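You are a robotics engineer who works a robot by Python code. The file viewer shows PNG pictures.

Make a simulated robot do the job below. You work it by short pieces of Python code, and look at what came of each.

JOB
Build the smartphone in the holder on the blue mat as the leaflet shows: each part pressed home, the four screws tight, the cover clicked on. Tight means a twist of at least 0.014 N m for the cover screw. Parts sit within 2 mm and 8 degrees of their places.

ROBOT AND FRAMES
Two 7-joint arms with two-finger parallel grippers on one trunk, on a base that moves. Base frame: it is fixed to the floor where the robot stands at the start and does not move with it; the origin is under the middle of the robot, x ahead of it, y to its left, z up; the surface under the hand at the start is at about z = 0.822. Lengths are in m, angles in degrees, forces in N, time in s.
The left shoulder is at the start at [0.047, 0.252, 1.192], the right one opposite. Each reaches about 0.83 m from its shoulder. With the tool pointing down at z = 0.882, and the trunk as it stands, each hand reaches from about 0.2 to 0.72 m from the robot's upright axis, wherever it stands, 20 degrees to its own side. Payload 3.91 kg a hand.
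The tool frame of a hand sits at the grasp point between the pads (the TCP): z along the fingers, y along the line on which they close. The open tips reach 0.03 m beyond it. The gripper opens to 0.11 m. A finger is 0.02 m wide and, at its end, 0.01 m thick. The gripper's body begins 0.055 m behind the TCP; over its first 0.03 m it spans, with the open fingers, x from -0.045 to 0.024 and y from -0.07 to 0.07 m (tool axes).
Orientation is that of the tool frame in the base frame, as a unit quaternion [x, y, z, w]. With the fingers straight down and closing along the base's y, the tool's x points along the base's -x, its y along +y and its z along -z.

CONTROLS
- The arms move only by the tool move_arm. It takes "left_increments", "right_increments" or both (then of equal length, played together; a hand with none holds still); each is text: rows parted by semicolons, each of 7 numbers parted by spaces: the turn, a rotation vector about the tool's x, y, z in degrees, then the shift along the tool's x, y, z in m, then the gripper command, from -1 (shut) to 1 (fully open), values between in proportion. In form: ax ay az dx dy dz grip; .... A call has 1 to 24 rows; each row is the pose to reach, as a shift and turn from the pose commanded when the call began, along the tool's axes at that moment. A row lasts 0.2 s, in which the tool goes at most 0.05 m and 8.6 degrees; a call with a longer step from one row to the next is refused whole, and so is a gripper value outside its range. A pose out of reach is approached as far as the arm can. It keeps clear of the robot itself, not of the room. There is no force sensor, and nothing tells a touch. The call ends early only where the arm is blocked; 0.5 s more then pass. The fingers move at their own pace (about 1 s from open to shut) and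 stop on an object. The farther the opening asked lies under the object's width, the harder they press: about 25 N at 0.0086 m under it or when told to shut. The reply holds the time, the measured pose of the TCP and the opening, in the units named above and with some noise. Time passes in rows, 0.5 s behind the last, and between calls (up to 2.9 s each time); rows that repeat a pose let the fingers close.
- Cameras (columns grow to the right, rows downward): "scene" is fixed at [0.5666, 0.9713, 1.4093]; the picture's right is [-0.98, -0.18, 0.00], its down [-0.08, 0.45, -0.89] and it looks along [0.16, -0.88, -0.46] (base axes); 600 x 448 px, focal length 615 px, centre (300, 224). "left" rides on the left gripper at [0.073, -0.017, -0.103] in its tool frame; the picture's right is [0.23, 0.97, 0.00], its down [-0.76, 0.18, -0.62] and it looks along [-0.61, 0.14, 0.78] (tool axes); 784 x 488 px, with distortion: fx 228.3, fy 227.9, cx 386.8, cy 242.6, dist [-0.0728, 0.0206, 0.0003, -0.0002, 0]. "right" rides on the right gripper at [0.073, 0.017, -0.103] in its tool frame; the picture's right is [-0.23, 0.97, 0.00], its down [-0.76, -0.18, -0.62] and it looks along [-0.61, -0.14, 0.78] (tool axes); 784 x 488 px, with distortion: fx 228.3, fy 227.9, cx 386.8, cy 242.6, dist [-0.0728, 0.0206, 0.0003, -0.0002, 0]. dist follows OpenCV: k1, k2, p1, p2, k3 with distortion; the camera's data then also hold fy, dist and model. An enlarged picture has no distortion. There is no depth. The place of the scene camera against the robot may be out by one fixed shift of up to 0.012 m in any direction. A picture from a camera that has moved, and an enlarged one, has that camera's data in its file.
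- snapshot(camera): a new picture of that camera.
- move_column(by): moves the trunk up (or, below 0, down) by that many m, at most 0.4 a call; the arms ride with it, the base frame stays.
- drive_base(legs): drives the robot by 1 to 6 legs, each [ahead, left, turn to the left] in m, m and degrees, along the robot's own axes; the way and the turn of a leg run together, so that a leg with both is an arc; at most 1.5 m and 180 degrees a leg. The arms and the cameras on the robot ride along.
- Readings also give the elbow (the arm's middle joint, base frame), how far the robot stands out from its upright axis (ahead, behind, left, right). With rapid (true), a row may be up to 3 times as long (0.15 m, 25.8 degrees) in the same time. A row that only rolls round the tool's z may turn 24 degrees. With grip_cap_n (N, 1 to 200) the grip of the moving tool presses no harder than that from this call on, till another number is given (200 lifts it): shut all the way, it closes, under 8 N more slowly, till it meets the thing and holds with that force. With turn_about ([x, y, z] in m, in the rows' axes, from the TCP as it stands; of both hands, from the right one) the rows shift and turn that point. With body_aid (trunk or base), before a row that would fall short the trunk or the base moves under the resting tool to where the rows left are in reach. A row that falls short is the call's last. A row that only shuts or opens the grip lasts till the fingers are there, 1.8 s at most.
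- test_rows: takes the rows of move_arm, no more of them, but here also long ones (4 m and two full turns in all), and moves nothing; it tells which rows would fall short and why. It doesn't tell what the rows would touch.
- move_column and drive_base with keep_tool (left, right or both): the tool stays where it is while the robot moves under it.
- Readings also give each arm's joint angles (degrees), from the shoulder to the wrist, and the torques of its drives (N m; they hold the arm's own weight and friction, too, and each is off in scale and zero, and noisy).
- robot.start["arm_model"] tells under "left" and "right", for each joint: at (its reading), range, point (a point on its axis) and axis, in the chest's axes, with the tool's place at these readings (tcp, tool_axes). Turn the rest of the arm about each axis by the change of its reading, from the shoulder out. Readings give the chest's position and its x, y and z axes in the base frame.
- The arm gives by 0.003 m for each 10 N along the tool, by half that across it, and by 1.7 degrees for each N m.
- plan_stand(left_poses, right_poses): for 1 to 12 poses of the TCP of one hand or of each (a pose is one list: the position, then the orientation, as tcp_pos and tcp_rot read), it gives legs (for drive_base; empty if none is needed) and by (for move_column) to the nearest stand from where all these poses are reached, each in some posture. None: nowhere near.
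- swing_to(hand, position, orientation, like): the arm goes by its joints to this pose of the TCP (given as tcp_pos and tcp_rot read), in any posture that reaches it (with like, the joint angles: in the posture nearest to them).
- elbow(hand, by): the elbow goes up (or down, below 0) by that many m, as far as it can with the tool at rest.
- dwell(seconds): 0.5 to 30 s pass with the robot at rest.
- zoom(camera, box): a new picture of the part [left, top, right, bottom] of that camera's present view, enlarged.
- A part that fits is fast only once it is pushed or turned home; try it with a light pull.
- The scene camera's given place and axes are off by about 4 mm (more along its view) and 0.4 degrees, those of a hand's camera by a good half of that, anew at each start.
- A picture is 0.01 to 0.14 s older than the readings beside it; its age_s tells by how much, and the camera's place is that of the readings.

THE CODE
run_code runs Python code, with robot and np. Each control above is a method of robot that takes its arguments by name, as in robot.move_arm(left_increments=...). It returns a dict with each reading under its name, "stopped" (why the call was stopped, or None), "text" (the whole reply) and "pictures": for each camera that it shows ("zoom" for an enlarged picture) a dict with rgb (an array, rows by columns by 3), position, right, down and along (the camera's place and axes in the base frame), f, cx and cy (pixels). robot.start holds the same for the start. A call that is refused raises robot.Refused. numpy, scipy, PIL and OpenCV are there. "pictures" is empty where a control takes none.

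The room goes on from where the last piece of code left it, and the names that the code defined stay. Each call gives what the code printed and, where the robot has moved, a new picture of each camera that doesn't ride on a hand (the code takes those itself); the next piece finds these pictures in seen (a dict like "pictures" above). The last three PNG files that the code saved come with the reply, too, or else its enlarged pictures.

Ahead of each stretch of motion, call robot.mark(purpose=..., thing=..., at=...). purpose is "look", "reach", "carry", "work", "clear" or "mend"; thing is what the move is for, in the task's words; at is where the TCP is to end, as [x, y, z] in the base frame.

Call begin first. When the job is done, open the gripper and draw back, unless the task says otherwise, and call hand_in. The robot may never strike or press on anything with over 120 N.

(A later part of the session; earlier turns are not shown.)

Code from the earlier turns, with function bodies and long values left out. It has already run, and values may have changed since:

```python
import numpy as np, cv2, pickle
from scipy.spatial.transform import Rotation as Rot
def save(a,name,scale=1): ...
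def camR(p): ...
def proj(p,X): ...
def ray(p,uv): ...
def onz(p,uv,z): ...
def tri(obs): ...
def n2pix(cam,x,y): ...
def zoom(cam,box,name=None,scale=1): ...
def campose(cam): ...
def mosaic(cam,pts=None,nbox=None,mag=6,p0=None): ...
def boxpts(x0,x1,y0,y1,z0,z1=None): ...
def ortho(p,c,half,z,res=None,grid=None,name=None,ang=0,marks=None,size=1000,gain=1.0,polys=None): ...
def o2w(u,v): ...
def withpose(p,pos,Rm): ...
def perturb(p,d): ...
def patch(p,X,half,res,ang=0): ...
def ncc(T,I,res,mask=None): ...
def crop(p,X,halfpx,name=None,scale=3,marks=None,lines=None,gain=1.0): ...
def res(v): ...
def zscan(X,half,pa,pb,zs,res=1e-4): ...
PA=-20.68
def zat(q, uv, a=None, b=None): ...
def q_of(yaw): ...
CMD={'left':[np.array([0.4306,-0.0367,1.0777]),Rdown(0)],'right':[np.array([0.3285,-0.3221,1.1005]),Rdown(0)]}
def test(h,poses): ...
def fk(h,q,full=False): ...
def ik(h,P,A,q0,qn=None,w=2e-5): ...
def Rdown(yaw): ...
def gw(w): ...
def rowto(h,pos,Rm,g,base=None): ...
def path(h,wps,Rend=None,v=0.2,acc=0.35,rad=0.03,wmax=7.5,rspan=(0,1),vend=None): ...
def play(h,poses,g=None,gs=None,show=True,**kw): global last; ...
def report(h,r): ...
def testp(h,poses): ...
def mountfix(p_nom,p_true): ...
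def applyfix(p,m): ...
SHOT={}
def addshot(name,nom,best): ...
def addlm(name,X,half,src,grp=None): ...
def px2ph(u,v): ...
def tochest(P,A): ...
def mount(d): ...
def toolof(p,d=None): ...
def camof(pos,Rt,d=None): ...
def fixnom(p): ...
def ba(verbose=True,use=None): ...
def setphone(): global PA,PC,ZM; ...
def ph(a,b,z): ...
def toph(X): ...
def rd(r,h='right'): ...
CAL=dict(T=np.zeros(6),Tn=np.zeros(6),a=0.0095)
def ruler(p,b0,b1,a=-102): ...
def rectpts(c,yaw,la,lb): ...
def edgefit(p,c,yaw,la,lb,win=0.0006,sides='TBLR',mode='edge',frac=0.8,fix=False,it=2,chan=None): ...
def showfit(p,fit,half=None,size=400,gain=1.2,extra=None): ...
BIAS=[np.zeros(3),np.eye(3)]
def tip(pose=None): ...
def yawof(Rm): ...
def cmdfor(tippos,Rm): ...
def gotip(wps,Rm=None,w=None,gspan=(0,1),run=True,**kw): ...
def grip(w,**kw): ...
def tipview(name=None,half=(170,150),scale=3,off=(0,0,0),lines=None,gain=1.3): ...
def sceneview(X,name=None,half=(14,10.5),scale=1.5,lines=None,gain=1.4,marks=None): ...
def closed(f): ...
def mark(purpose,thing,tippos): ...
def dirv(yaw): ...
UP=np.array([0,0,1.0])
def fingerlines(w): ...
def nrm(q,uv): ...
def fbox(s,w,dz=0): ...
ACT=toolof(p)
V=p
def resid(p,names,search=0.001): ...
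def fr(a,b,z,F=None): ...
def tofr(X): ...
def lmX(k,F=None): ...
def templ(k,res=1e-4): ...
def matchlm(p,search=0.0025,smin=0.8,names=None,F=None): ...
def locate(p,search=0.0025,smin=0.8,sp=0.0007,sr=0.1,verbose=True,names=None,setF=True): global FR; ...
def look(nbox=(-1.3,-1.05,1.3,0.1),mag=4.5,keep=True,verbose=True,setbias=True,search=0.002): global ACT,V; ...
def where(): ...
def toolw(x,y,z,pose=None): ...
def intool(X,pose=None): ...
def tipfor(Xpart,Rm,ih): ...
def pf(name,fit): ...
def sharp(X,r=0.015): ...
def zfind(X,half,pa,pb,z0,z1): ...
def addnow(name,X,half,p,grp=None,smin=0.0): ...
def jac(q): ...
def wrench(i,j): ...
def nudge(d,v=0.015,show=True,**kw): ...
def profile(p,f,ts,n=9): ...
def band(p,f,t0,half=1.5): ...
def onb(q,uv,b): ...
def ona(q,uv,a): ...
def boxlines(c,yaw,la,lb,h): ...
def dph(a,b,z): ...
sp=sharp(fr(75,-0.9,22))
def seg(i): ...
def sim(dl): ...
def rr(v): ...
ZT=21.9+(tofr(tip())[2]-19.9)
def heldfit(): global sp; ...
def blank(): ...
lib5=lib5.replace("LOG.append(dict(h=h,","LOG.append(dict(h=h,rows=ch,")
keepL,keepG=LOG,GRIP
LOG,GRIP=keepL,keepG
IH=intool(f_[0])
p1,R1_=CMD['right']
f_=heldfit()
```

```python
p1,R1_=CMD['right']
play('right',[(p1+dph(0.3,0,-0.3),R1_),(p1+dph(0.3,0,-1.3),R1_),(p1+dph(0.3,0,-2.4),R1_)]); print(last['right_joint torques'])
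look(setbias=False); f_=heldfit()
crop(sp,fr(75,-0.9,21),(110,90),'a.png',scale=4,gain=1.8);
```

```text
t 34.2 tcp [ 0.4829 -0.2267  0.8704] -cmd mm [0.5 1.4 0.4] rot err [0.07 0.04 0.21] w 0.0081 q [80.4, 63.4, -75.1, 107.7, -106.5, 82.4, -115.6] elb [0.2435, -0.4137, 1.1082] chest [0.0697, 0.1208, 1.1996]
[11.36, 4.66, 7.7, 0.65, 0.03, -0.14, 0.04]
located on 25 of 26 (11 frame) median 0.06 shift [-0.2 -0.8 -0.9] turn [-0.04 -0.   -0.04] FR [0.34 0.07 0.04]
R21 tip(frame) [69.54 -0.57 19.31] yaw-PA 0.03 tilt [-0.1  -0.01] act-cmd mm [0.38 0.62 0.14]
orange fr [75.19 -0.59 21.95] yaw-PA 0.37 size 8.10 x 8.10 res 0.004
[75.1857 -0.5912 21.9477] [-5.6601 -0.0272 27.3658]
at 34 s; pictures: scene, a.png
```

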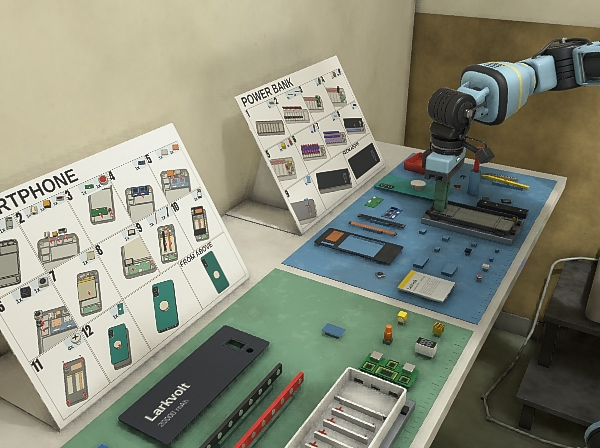

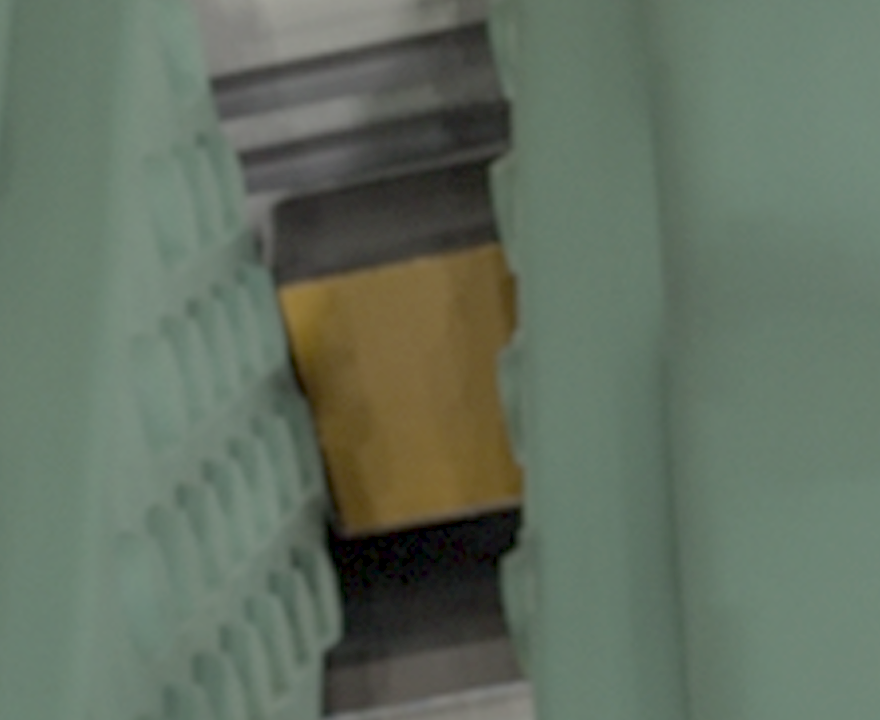

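```python
nudge(dph(-0.5,-0.2,-6.8)); print(last['right_joint torques'],wrench(-2,-1))
look(setbias=False); f_=heldfit()
crop(sp,fr(75,-0.9,21),(110,90),'a.png',scale=4,gain=1.8);
```

```text
t 35.1 tcp [ 0.4827 -0.2267  0.87  ] -cmd mm [0.8 1.4 6.8] rot err [-0.1  -0.27  0.21] w 0.0082 q [80.2, 63.5, -75.0, 107.7, -106.8, 81.9, -115.6] elb [0.2439, -0.4142, 1.1109] chest [0.0687, 0.121, 1.1996]
[6.74, 5.24, 3.95, 0.23, 0.09, -0.06, 0.01] [-2.8224 -1.1345 -9.2508]
located on 26 of 26 (11 frame) median 0.06 shift [-0.1 -0.  -0. ] turn [ 0.06  0.02 -0.06] FR [0.33 0.06 0.07]
R22 tip(frame) [69.57 -0.54 18.99] yaw-PA 0.04 tilt [-0.12 -0.44] act-cmd mm [0.74 0.69 6.62]
orange fr [75.31 -0.6  21.67] yaw-PA 0.32 size 8.10 x 8.10 res 0.006
[75.2034 -0.5686 21.6663] [-5.7584 -0.0555 27.3666]
at 35 s; pictures: scene, a.png
```

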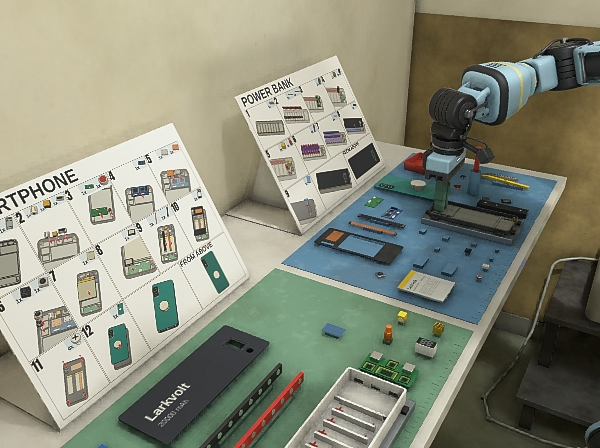

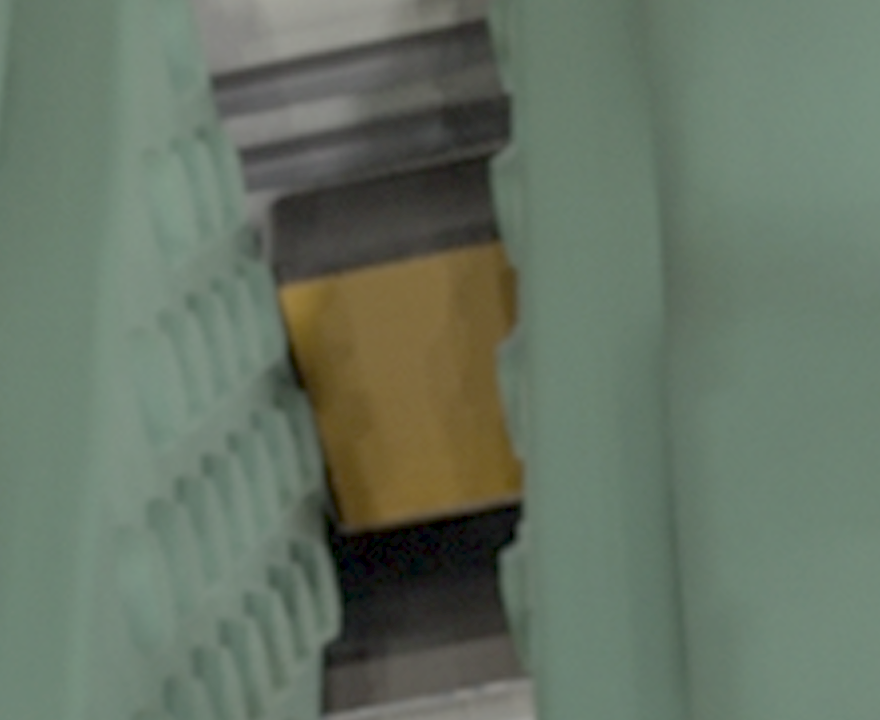

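```python
def scenezoom(X):
    S=SHOT['S0']; u,v=proj(dict(S['p'],f=615.4,cx=300,cy=224),X)
    p=zoom('scene',[u-50,v-37.33,u+50,v+37.33]); return withpose(p,S['p']['position'],camR(S['p']))
def sceneshift(pa,pb,X,half=14):
    a=crop(pa,X,half,scale=4)['rgb']; b=crop(pb,X,half+8,scale=4)['rgb']; d,s=ncc(a,b,1/4.)
    k=np.linalg.norm(X-pa['position'])/pa['f']*1000
    return 'right %.2f up %.2f (%.2f)'%(-d[1]*k,d[0]*k/0.9,s)
Sa=scenezoom(fr(60,10,20))
p1,R1_=CMD['right']
play('right',[(p1+dph(0.2,0.1,2.5),R1_),(p1+dph(0.4,0.2,5.5),R1_),(p1+dph(0.5,0.2,6.8),R1_)],show=False)
play('right',[(p1+dph(0.5,0.2,7.4),R1_),(p1+dph(0.5,0.2,8.0),R1_),(p1+dph(0.5,0.2,8.5),R1_)],grip_cap_n=1.5); print(last['right_joint torques'])
look(setbias=False); f_=heldfit()
Sb=scenezoom(fr(60,10,20))
for ab in ((76.3,31.6,22.4),(37,19,18)): print(sceneshift(Sa,Sb,fr(*ab)))
crop(sp,fr(75,-0.9,21),(110,90),'a.png',scale=4,gain=1.8);
```

```text
t 36.9 tcp [ 0.4824 -0.2277  0.8721] -cmd mm [0.  0.4 0.4] rot err [-0.1  -0.27  0.09] w 0.0088 q [80.3, 63.7, -74.9, 108.3, -106.7, 82.3, -115.3] elb [0.2429, -0.4164, 1.1096] chest [0.0692, 0.121, 1.1971]
[12.75, 5.72, 8.52, 1.63, 0.15, -0.01, 0.08]
located on 26 of 26 (11 frame) median 0.06 shift [ 0.4 -1.6  0.2] turn [ 0.02  0.09 -0.05] FR [-0.01  0.06  0.03]
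R23 tip(frame) [68.99 -0.8  20.11] yaw-PA -0.02 tilt [-0.19 -0.3 ] act-cmd mm [-0.7   0.74 -0.76]
orange fr [74.71 -0.87 22.78] yaw-PA 0.87 size 8.10 x 8.10 res 0.020
[74.6222 -0.8297 22.7828] [-5.7382 -0.0683 27.3664]
right 0.56 up -0.28 (0.97)
right 0.16 up 0.13 (0.97)
at 37 s; pictures: scene, a.png
```

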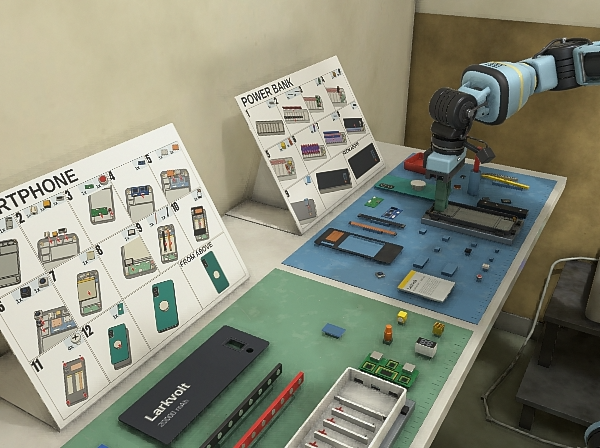

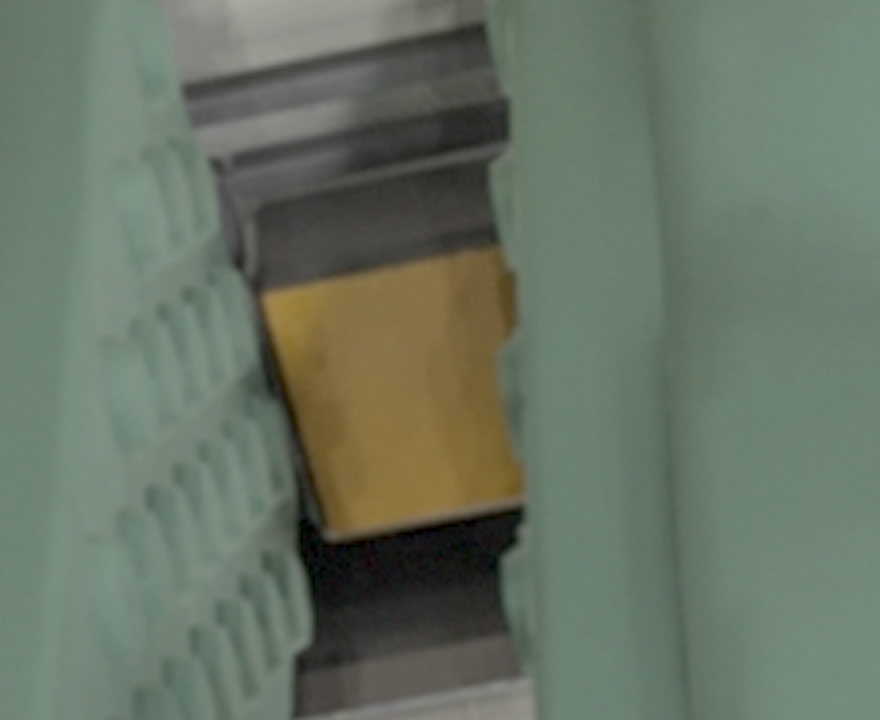

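```python
p1,R1_=CMD['right']
play('right',[(p1+dph(0.2,0,0.5),R1_),(p1+dph(0.2,0,0.5),R1_)],g=gw(0.012),show=False,grip_cap_n=25)
grip(None,show=False)
nudge(dph(-0.6,-0.2,-13),v=0.02); print(last['right_joint torques'])
look(setbias=False); sp=sharp(fr(75,-0.9,22)); pf('orange',edgefit(sp,fr(75,-1,21.9),PA,.0081,.0081,chan=[1,0.3,-1.3],fix=True,sides='TBR'))
Sa=scenezoom(fr(60,10,20))
crop(sp,fr(75,-0.9,21),(110,90),'a.png',scale=4,gain=1.8);
```

```text
t 39.4 tcp [ 0.4829 -0.2262  0.8698] -cmd mm [ 0.9  1.9 10.6] rot err [-0.1  -0.27  0.09] w 0.0078 q [80.0, 63.3, -74.8, 107.5, -106.9, 82.2, -115.5] elb [0.2438, -0.4147, 1.1108] chest [0.0674, 0.1217, 1.1989]
[4.03, 3.08, 1.0, -0.33, 0.13, -0.5, 0.05]
located on 27 of 27 (11 frame) median 0.06 shift [ 0.3 -0.4 -0.7] turn [-0.01  0.13 -0.01] FR [-0.06  0.07  0.09]
R24 tip(frame) [69.97 -0.45 18.93] yaw-PA -0.09 tilt [-0.27 -0.36] act-cmd mm [ 0.74  0.91 10.55]
orange fr [75.01 -0.5  21.9 ] yaw-PA -0.08 size 8.10 x 8.10 res 0.016
at 39 s; pictures: scene, a.png
```

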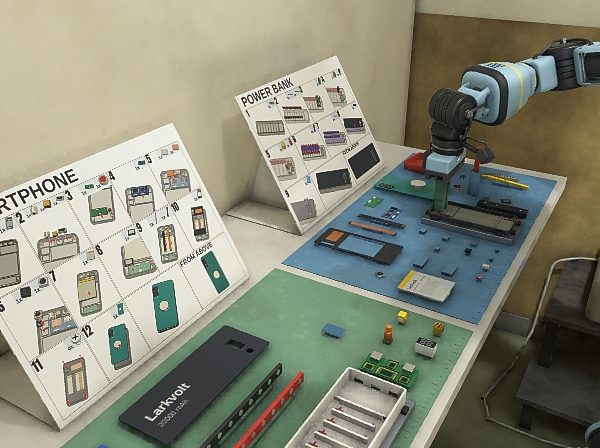

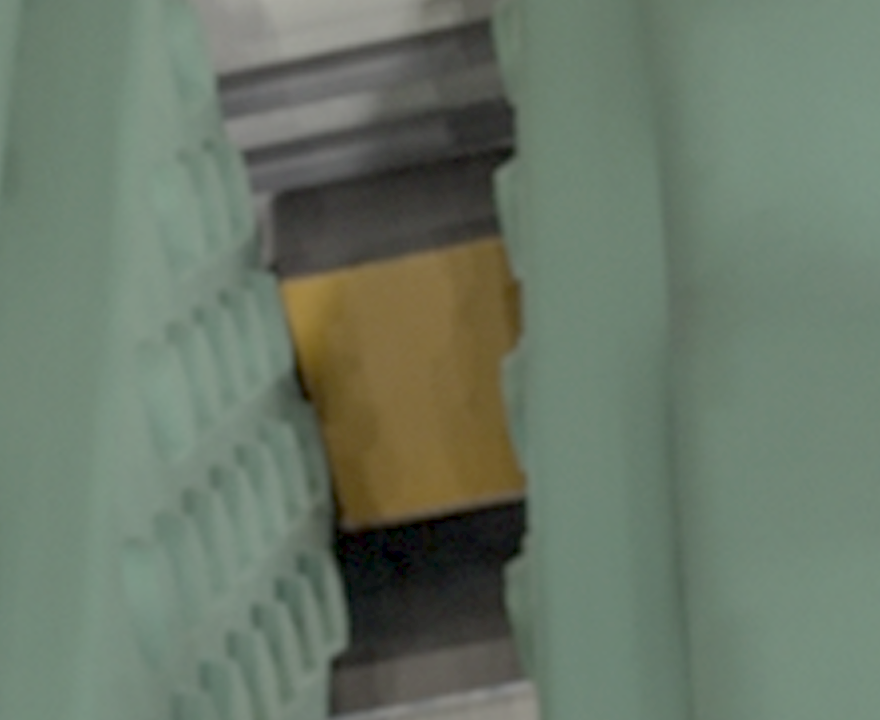

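```python
p1,R1_=CMD['right']
play('right',[(p1+dph(0.3,0.1,5),R1_),(p1+dph(0.6,0.2,10),R1_),(p1+dph(0.6,0.2,11.5),R1_)],show=False)
p1,R1_=CMD['right']
play('right',[(p1,R1_),(p1+dph(0,0,2),R1_),(p1+dph(0.3,0,5),R1_),(p1+dph(0.3,0,5),R1_)],gs=[gw(0.013)]*3+[gw(0)],show=True)
look(); q=sceneview(fr(75,-0.9,21),'b.png',half=(8,6),scale=3,gain=2.2,lines=[closed(rectpts(fr(75,-.93,18.9),PA,.0096,.0096))])
```

```text
t 41.8 tcp [ 0.4828 -0.2275  0.8752] -cmd mm [-0.1  0.8 -0.5] rot err [-0.15  0.08  0.09] w 0.0001 q [80.6, 63.5, -74.4, 108.1, -106.2, 83.3, -115.5] elb [0.2447, -0.4152, 1.1111] chest [0.0703, 0.1202, 1.1991]
located on 30 of 30 (11 frame) median 0.05 shift [-0.6  0.4  1. ] turn [ 0.02  0.06 -0.05] FR [-0.01  0.13  0.1 ]
R25 tip(frame) [69.68 -1.02 24.34] yaw-PA -0.02 tilt [-0.28  0.11] act-cmd mm [-0.33  0.67 -0.53]
at 42 s; pictures: scene, b.png
```

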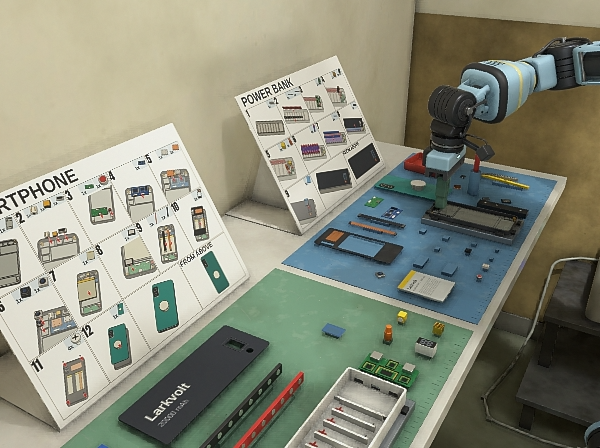

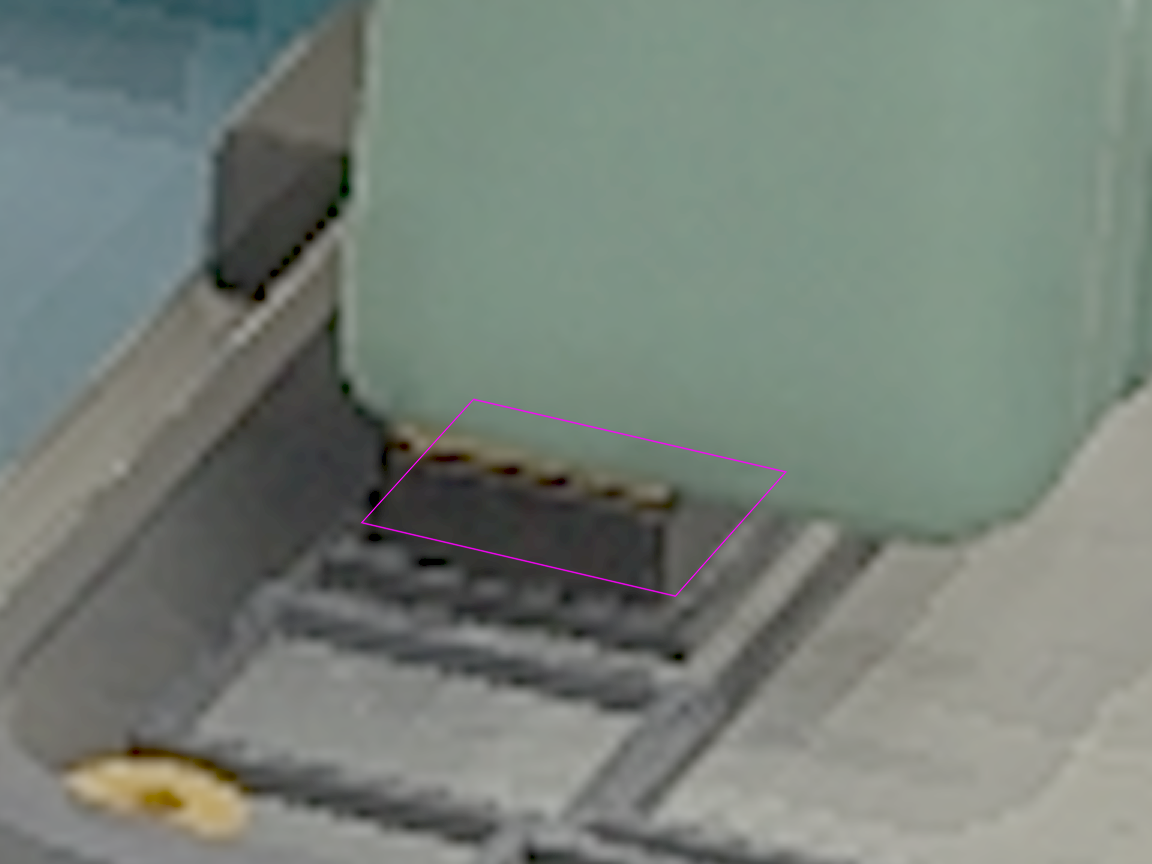

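```python
mark('work','orange-topped module (step 2)',fr(69.7,-1,22))
nudge(dph(-0.5,-0.2,-15.3),v=0.02); print(last['right_joint torques'])
look(setbias=False)
p1,R1_=CMD['right']
play('right',[(p1+dph(0.2,0.1,5),R1_),(p1+dph(0.5,0.2,11),R1_),(p1+dph(0.5,0.2,14.5),R1_),(p1+dph(0.5,0.2,14.5),R1_),(p1+dph(0.3,0.2,12.5),R1_),(p1+dph(0.1,0.2,11),R1_)],gs=[gw(0)]*3+[gw(0.013)]*3)
look(); sp=sharp(fr(75,-0.9,22)); pf('orange',edgefit(sp,fr(75,-1,21.9),PA,.0081,.0081,chan=[1,0.3,-1.3],fix=True,sides='TBR'))
crop(sp,fr(75,-0.9,21),(110,90),'a.png',scale=4,gain=1.8);
```

```text
t 43.1 tcp [ 0.4839 -0.2274  0.872 ] -cmd mm [ 1.6  0.9 11.6] rot err [-0.35 -0.35  0.09] w 0.0001 q [82.2, 63.5, -76.8, 107.7, -106.2, 81.9, -115.3] elb [0.2457, -0.4163, 1.113] chest [0.0677, 0.1212, 1.1966]
[2.28, 2.3, 0.38, -1.93, -0.47, -1.14, 0.02]
located on 30 of 30 (11 frame) median 0.05 shift [-0.6 -0.3  0.1] turn [0.08 0.01 0.06] FR [0.18 0.21 0.13]
R26 tip(frame) [70.04 -0.6  21.67] yaw-PA -0.04 tilt [-0.36 -0.36] act-cmd mm [ 0.66  1.03 12.09]
t 44.8 tcp [ 0.4828 -0.2273  0.8713] -cmd mm [ 0.3  0.8 -0.1] rot err [-0.26  0.11  0.09] w 0.0128 q [82.1, 63.6, -76.6, 108.0, -106.0, 82.3, -115.2] elb [0.2448, -0.4195, 1.1144] chest [0.0691, 0.1201, 1.1984]
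located on 25 of 25 (9 frame) median 0.05 shift [ 0.4  0.2 -1.2] turn [0.   0.03 0.02] FR [0.32 0.17 0.16]
R27 tip(frame) [69.32 -1.11 20.71] yaw-PA -0.04 tilt [-0.31  0.11] act-cmd mm [0.02 0.56 0.14]
orange fr [75.25 -0.6  21.9 ] yaw-PA 0.40 size 8.10 x 8.10 res 0.004
at 45 s; pictures: scene, a.png
```

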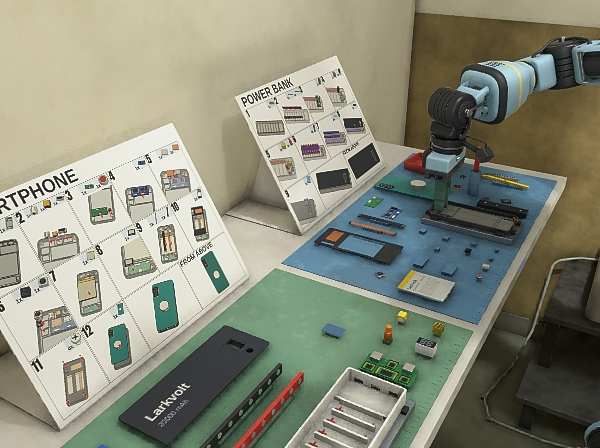

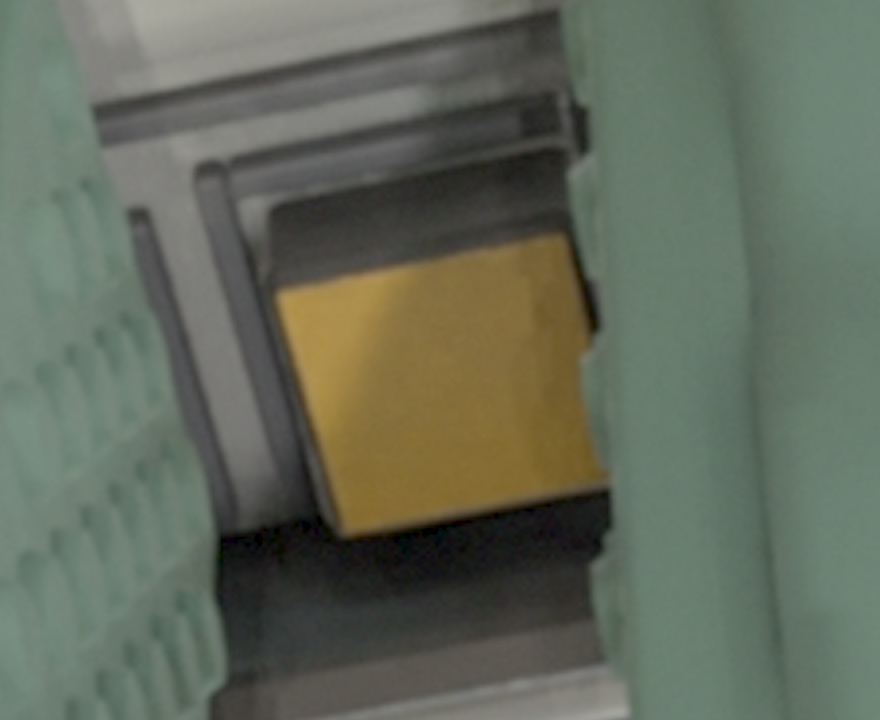

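```python
Sa=scenezoom(fr(60,10,20))
grip(None,grip_cap_n=1.5,show=False)
p1,R1_=CMD['right']
play('right',[(p1+UP*0.001,R1_),(p1+UP*0.0018,R1_)])
look(setbias=False); sp=sharp(fr(75,-0.9,22)); pf('orange',edgefit(sp,fr(75.5,-1,21.9),PA,.0081,.0081,chan=[1,0.3,-1.3],fix=True,sides='TBR'))
Sb=scenezoom(fr(60,10,20))
for ab in ((76.3,31.6,22.4),(37,19,18)): print(sceneshift(Sa,Sb,fr(*ab)))
crop(sp,fr(75,-0.9,21),(110,90),'a.png',scale=4,gain=1.8);
```

```text
t 46.0 tcp [ 0.4828 -0.2281  0.874 ] -cmd mm [0.3 0.  0.8] rot err [-0.26  0.11  0.09] w 0.0088 q [82.2, 63.7, -76.5, 108.1, -105.9, 82.4, -115.1] elb [0.2448, -0.4195, 1.1144] chest [0.0691, 0.1201, 1.1984]
located on 27 of 27 (11 frame) median 0.06 shift [-0.5 -1.1  0. ] turn [ 0.05 -0.03 -0.01] FR [0.3 0.2 0.1]
R28 tip(frame) [69.37 -1.   22.01] yaw-PA -0.04 tilt [-0.3   0.09] act-cmd mm [ 0.06  0.61 -0.37]
orange fr [76.08 -1.29 21.9 ] yaw-PA 0.12 size 8.10 x 8.10 res 0.016
right 0.03 up 0.01 (0.98)
right 0.01 up 0.01 (0.99)
at 46 s; pictures: scene, a.png
```

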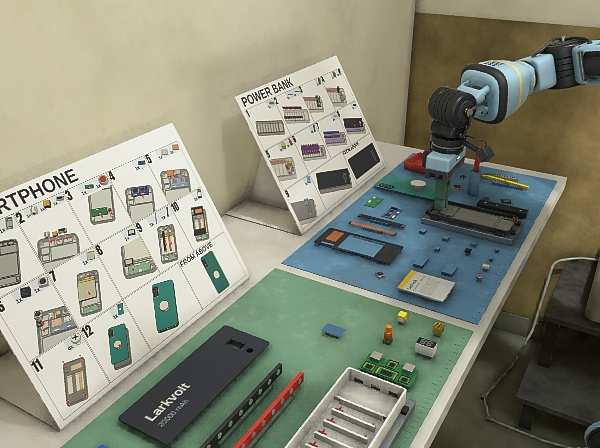

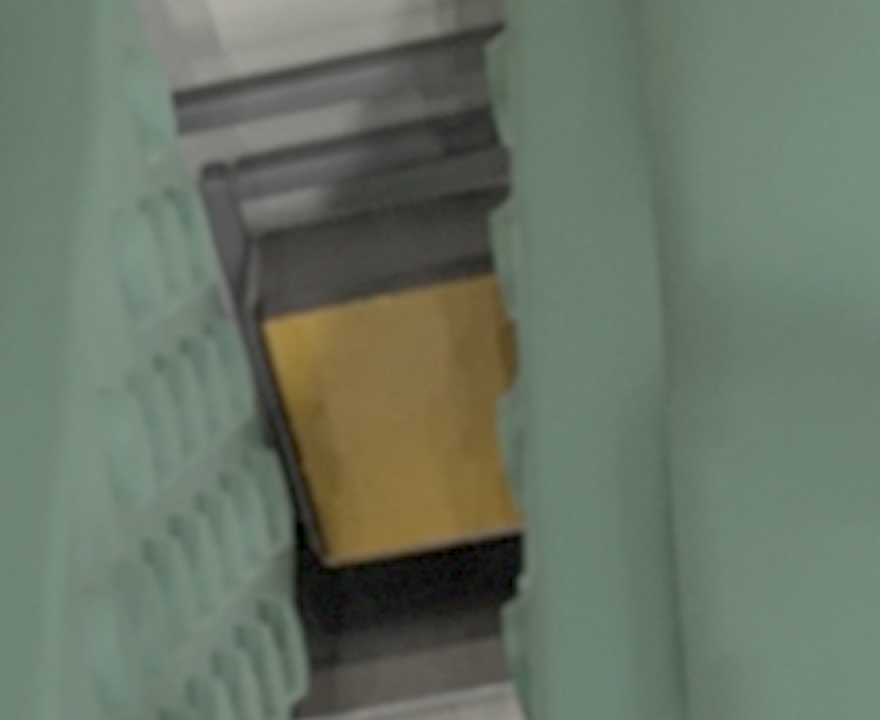

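```python
p1,R1_=CMD['right']
mark('clear','orange-topped module (step 2)',tip()+UP*0.004)
play('right',[(p1+dph(-0.2,0,-0.9),R1_),(p1+dph(-0.3,0,-1.6),R1_),(p1+dph(-0.3,0,-1.6),R1_)],gs=[-1,-1,gw(0.015)])
look(); sp=sharp(fr(75,-0.9,22)); pf('orange',edgefit(sp,fr(75.2,-1,21.9),PA,.0081,.0081,chan=[1,0.3,-1.3]))
ims=[]
for s in ('R3','R5','R2','R1','L0','S0'):
    f_=edgefit(SHOT[s]['p'],ph(-75.3,164.5,12.3),PA,.0105,.0085,win=0.001,chan=[1,0.3,-0.6]); print(s,toph(f_[0]).round(2),round(f_[1]-PA,2),np.array(f_[2:4])*1e3); ims.append(showfit(SHOT[s]['p'],f_,size=400,half=.009))
save(np.vstack([np.hstack(ims[:3]),np.hstack(ims[3:])]),'a.png')
```

```text
t 46.9 tcp [ 0.4824 -0.2284  0.871 ] -cmd mm [ 0.2 -0.4 -0.6] rot err [-0.26  0.11  0.09] w 0.0148 q [82.1, 63.7, -76.6, 108.0, -106.0, 82.3, -115.2] elb [0.2448, -0.4195, 1.1144] chest [0.0691, 0.1201, 1.1984]
located on 24 of 24 (8 frame) median 0.05 shift [ 0.2 -0.3  0.6] turn [ 0.09  0.04 -0.03] FR [0.33 0.17 0.14]
R29 tip(frame) [69.42 -1.16 20.85] yaw-PA -0.06 tilt [-0.32  0.07] act-cmd mm [0.36 0.36 0.08]
orange fr [75.18 -1.22 21.9 ] yaw-PA 0.37 size 8.06 x 8.04 res 0.002
R3 [-75.17 164.7   12.3 ] -0.09 [11.1134  7.9729]
R5 [-75.2  164.41  12.3 ] -0.01 [11.1081  7.4103]
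R2 [-75.04 165.19  12.3 ] -0.04 [10.9749  9.1489]
R1 [-74.92 164.87  12.3 ] -0.02 [10.9135  8.7908]
L0 [-74.98 165.09  12.3 ] -0.12 [10.9003  8.8112]
S0 [-75.07 163.41  12.3 ] 0.09 [10.7269  8.4149]
at 47 s; pictures: scene, a.png
```

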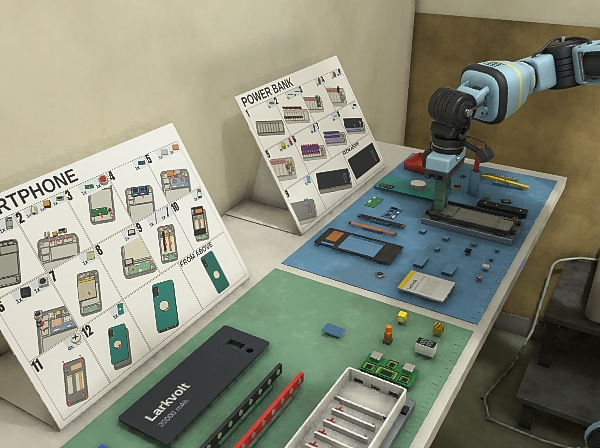

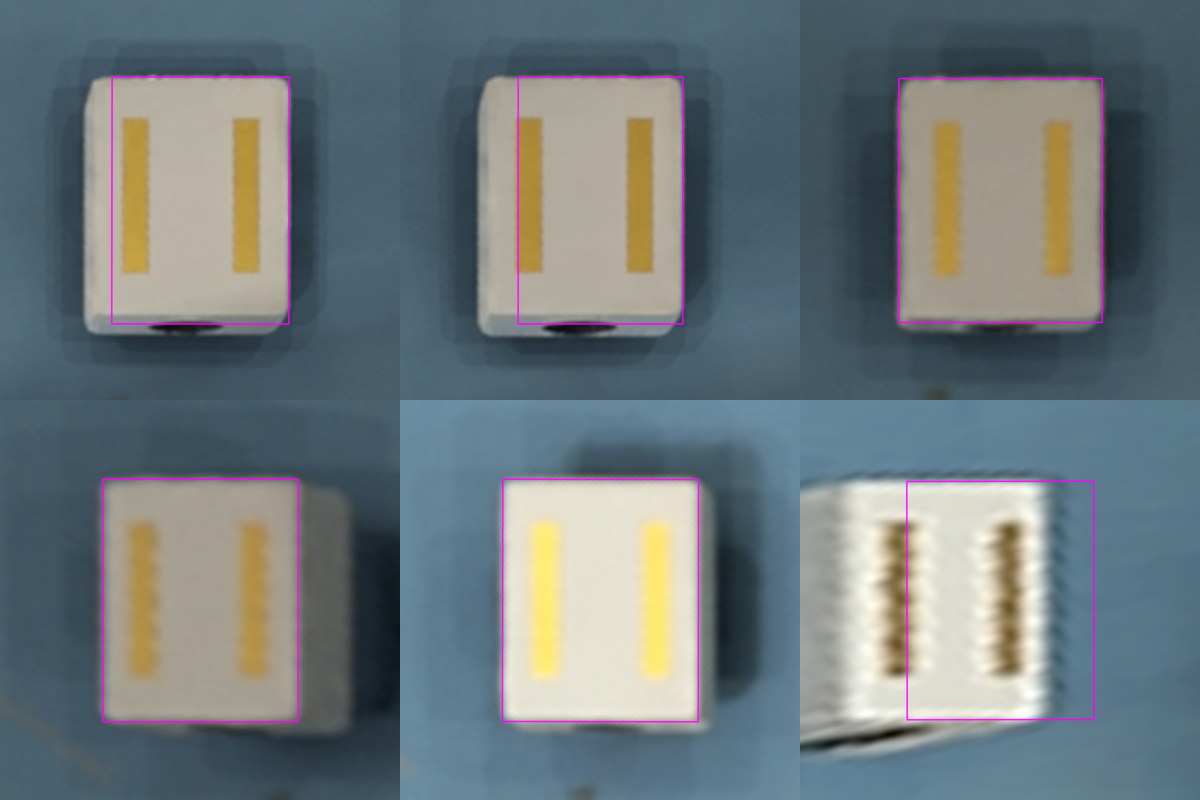

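```python
lib11=r'''
def multifit(views,c,yaw,la,lb,show=None,**kw):
    ps=[SHOT[s]['p'] if isinstance(s,str) else s for s in views]; c=np.array(c,float)
    for _ in range(2):
        fs=[edgefit(p,c,yaw,la,lb,**kw) for p in ps]
        c,e=tri([(p,proj(p,f[0])) for p,f in zip(ps,fs)]); yaw=np.median([f[1] for f in fs]); la=np.median([f[2] for f in fs]); lb=np.median([f[3] for f in fs])
    print('ph',toph(c).round(2),'yaw-PA',np.round([f[1]-PA for f in fs],2),'size %.2f x %.2f'%(la*1e3,lb*1e3),'miss',(np.array(e)*1e3).round(2))
    if show: save(np.hstack([showfit(p,(c,yaw,la,lb),size=1500//max(3,len(ps))) for p in ps]),show)
    return c,yaw,la,lb
def dph(a,b,z): return ph(a,b,z)-ph(0,0,0)
def nudge(d,v=0.015,show=True,turn=None,**kw):
    Rm=CMD['right'][1] if turn is None else turn@CMD['right'][1]
    p=CMD['right'][0]+np.asarray(d)+(CMD['right'][1][:,2]-Rm[:,2])*0.03
    return play('right',path('right',[p],Rm,v=v,acc=0.05),show=show,**kw)
def travel(tg,Rm,w=None,h=50,purpose=None,thing=None,via=None,gspan=(0.15,1),v=0.18,**kw):
    t0=CMD['right'][0]+BIAS[0]+CMD['right'][1][:,2]*0.03
    if purpose: mark(purpose,thing,tg)
    wps=[np.r_[t0[:2],max(ZM+h/1000,t0[2]+1e-4)]]+(via or [])+[np.r_[tg[:2],max(ZM+h/1000,tg[2]+1e-4)],tg]
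    return gotip(wps,Rm,w=w,v=v,acc=0.28,rad=kw.pop('rad',0.022),rspan=kw.pop('rspan',(0.08,0.88)),gspan=gspan,**kw)
def servo(errf,tol=0.13,tolz=0.25,n=4,gain=(1.0,0.8,1.0),first=False):
    """errf() gives the wanted shift (a,b,z in mm) after a look; corrects until it is within tol"""
    for i in range(n+1):
        if i or first: look()
        e=np.array(errf(),float); print('  err',e.round(2))
        if (abs(e[0])<tol and abs(e[1])<tol and abs(e[2])<tolz) or i==n: return e
        d=e*gain; d[:2]*=np.abs(e[:2])>tol*0.5; d[2]*=abs(e[2])>tolz*0.8
        nudge(dph(*d),show=False)
'''
open('lib11.py','w').write(lib11); exec(lib11)
GOLD=[1,0.5,-1.5]
JK=multifit(['R3','R5','R2','R1','L0'],ph(-75,165.05,12.05),PA,.0069,.0062,chan=GOLD,sides='LR',show='a.png')
jc=ph(-75.05,165.05,12.05)
g=jc-dirv(PA)*0.005-UP*0.0015
BIAS[0]=np.array([0.0006,0.0003,0.0]); BIAS[1]=Rot.from_rotvec(np.radians([0.05,0.05,0.05])).as_matrix()
travel(g+UP*0.0005,PA,w=0.018,purpose='reach',thing='white jack (step 2)')
look(); sp=sharp(jc); f_=edgefit(sp,jc,PA,.011,.009,win=0.0005,sides='TR',fix=True); pf('jack',f_); print(toph(f_[0]),intool(f_[0]))
crop(sp,jc,(130,110),'b.png',scale=4,lines=boxlines(f_[0],f_[1],.011,.009,.005));
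```

```text
ph [-75.01 165.1   12.08] yaw-PA [-0.07  0.02 -0.09  0.32  0.21] size 6.90 x 6.09 miss [0.   0.   0.01 0.   0.01]
t 49.5 tcp [ 0.4007 -0.0188  0.8632] -cmd mm [0.2 1.2 1.4] rot err [0.07 0.16 0.04] w 0.0179 q [80.2, 39.4, -82.4, 122.8, -116.2, 92.3, -77.8] elb [0.3265, -0.3193, 1.0561] chest [0.0689, 0.1202, 1.1989]
located on 40 of 42 (0 frame) median 0.03 shift [ 0.3 -0.8 -0.1] turn [ 0.04 -0.06 -0.07] FR [0.33 0.17 0.14]
R30 tip(frame) [-79.93 165.4   11.62] yaw-PA -0.08 tilt [-0.03  0.04] act-cmd mm [0.77 0.6  0.57]
jack fr [-75.13 165.16  12.05] yaw-PA 0.00 size 11.00 x 9.00 res 0.003
[-75.2101 165.1385  12.05  ] [-4.8051 -0.2231 29.5627]
at 50 s; pictures: scene, a.png, b.png
```

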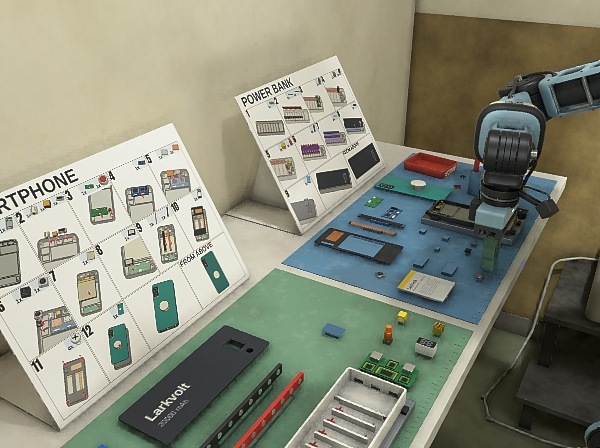

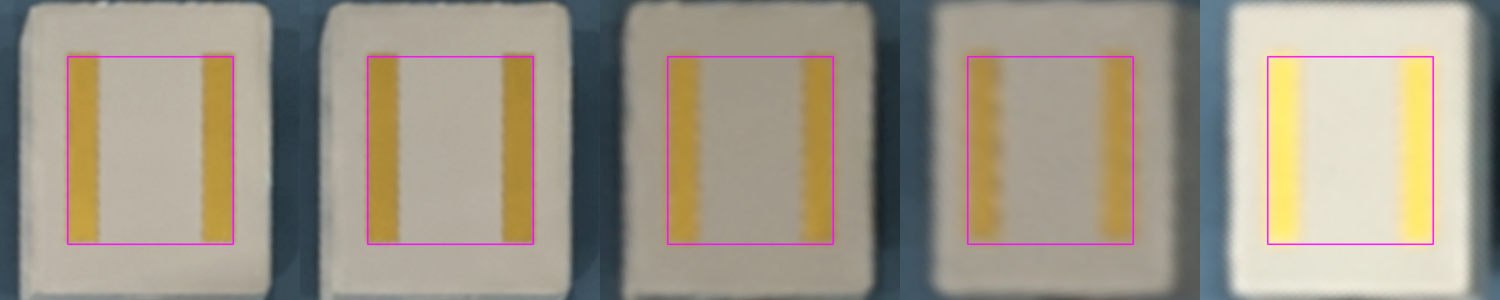

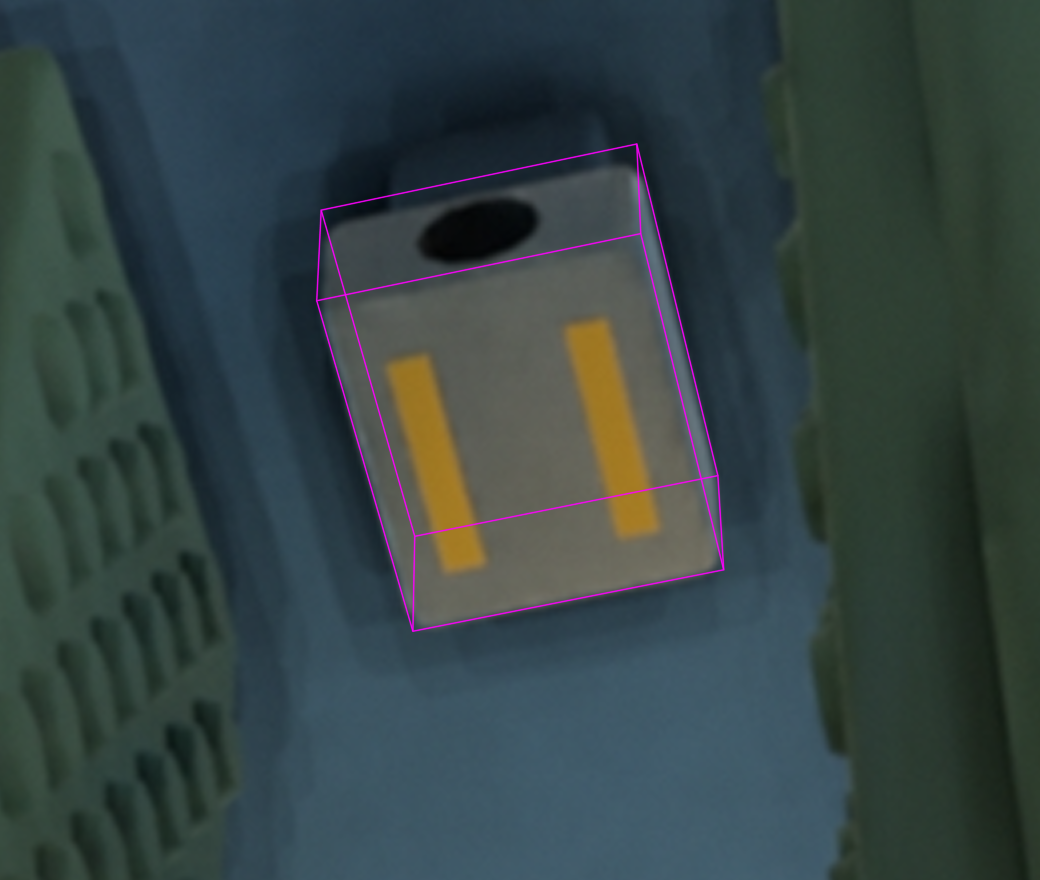

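```python
def camshot(ih,half=0.012):
    "sharp picture round a held point, with the pose of the tool frame (so it does not depend on where the hand is)"
    tp,tR=mount(CAL['T']); c=(np.asarray(ih)/1000-tp)@tR; n=c[:2]/c[2]; r=half/c[2]
    m=mosaic('right',nbox=[n[0]-r,n[1]-r,n[0]+r,n[1]+r],mag=6); return m
def atpose(m): return withpose(m,V['position'],camR(V))
def slip(m0,m1,ih,half=(0.003,0.003)):
    "shift of the held part between two camshots, tool x and y in mm at the height of ih"
    tp,tR=mount(CAL['T']); Fz=np.diag([-1.,1,-1]); a=withpose(m0,Fz@tp,Fz@tR); b=withpose(m1,Fz@tp,Fz@tR); X=Fz@np.asarray(ih)/1000
    T_=patch(a,X,max(half),5e-5)[0]; n=T_.shape[0]//2; i,j=int(half[0]/5e-5),int(half[1]/5e-5); T_=T_[n-i:n+i+1,n-j:n+j+1]
    I=patch(b,X,max(half)+0.002,5e-5)[0]; n=I.shape[0]//2; I=I[n-i-40:n+i+41,n-j-40:n+j+41]
    d,s=ncc(T_,I,5e-5); return np.array([-d[0],d[1]])*1000,round(s,2)
jc=ph(-75.0,165.1,12.05)
nudge(dph(0,-0.2,-1.2),show=False); grip(None,grip_cap_n=6)
look(); M0=camshot(intool(jc)); sp=atpose(M0)
f_=edgefit(sp,jc+dph(0,-2.47,0),PA,.0070,.00115,chan=GOLD,win=0.0004,fix=True); pf('stripe',f_); IH=intool(f_[0]+dph(0,2.47,0)); print(IH,intool(jc))
crop(sp,jc,(100,90),'b.png',scale=5,lines=[closed(rectpts(*f_[:4]))],gain=1.4);
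```

```text
t 51.4 tcp [ 0.4009 -0.0199  0.8617] -cmd mm [0.5 0.3 1.1] rot err [0.07 0.16 0.04] w 0.0085 q [80.0, 39.4, -82.5, 122.7, -116.4, 92.1, -77.9] elb [0.3294, -0.3215, 1.0532] chest [0.0688, 0.1201, 1.1989]
located on 41 of 43 (0 frame) median 0.03 shift [ 0.2  0.8 -0.5] turn [-0.   -0.04  0.05] FR [0.33 0.17 0.14]
R31 tip(frame) [-79.93 165.48  10.03] yaw-PA -0.10 tilt [0.04 0.05] act-cmd mm [0.87 0.83 0.18]
stripe fr [-74.92 162.79  12.05] yaw-PA -0.06 size 7.00 x 1.15 res 0.020
[-5.0175 -0.201  27.9742] [-5.0177 -0.3397 27.9741]
at 51 s; pictures: scene, b.png
```

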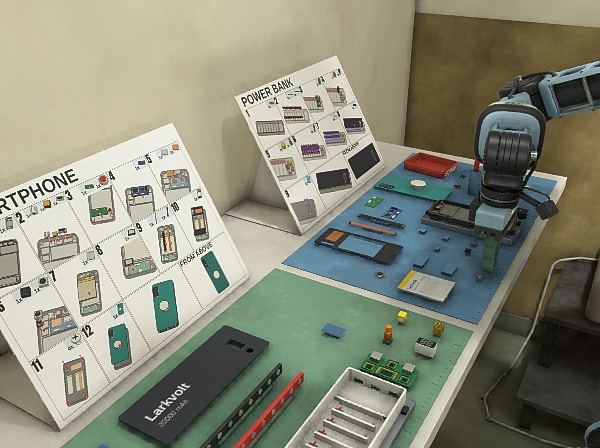

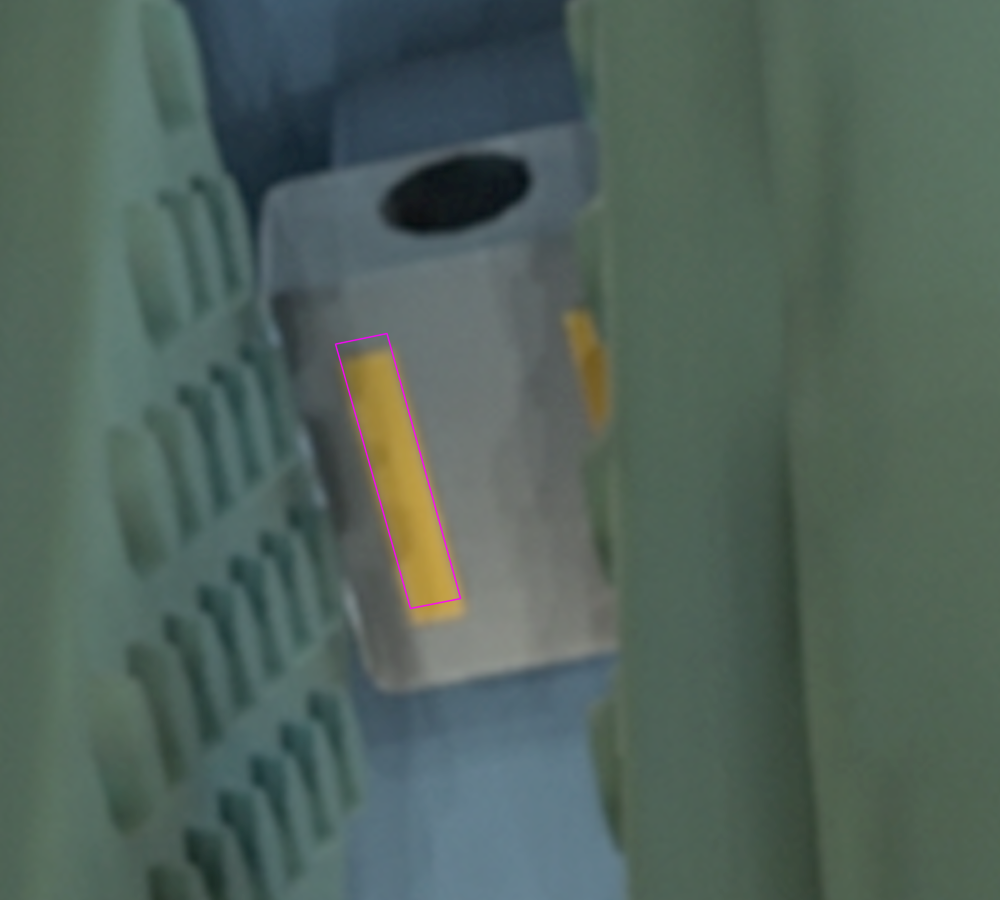

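```python
p30=SHOT['R30']['p']
def stripes(c): return [closed(rectpts(c+dph(0,s*2.47,0),PA,.007,.00115)) for s in(-1,1)]
a=crop(p30,jc,(75*4.5/6,80*4.5/6),scale=5*6/4.5,lines=boxlines(jc,PA,.011,.009,.005)+stripes(jc),gain=1.4)['vis']
c2=jc+dph(0,0.14,0)
b=crop(sp,jc,(75,80),scale=5,lines=boxlines(c2,PA,.011,.009,.005)+stripes(c2),gain=1.4)['vis']
save(np.hstack([a[:790,:740],b[:790,:740]]),'a.png')
sceneview(jc-UP*0.004,'b.png',half=(10,7.5),scale=2.4,lines=boxlines(c2,PA,.011,.009,.005));
```

```text
at 51 s; pictures: a.png, b.png
```

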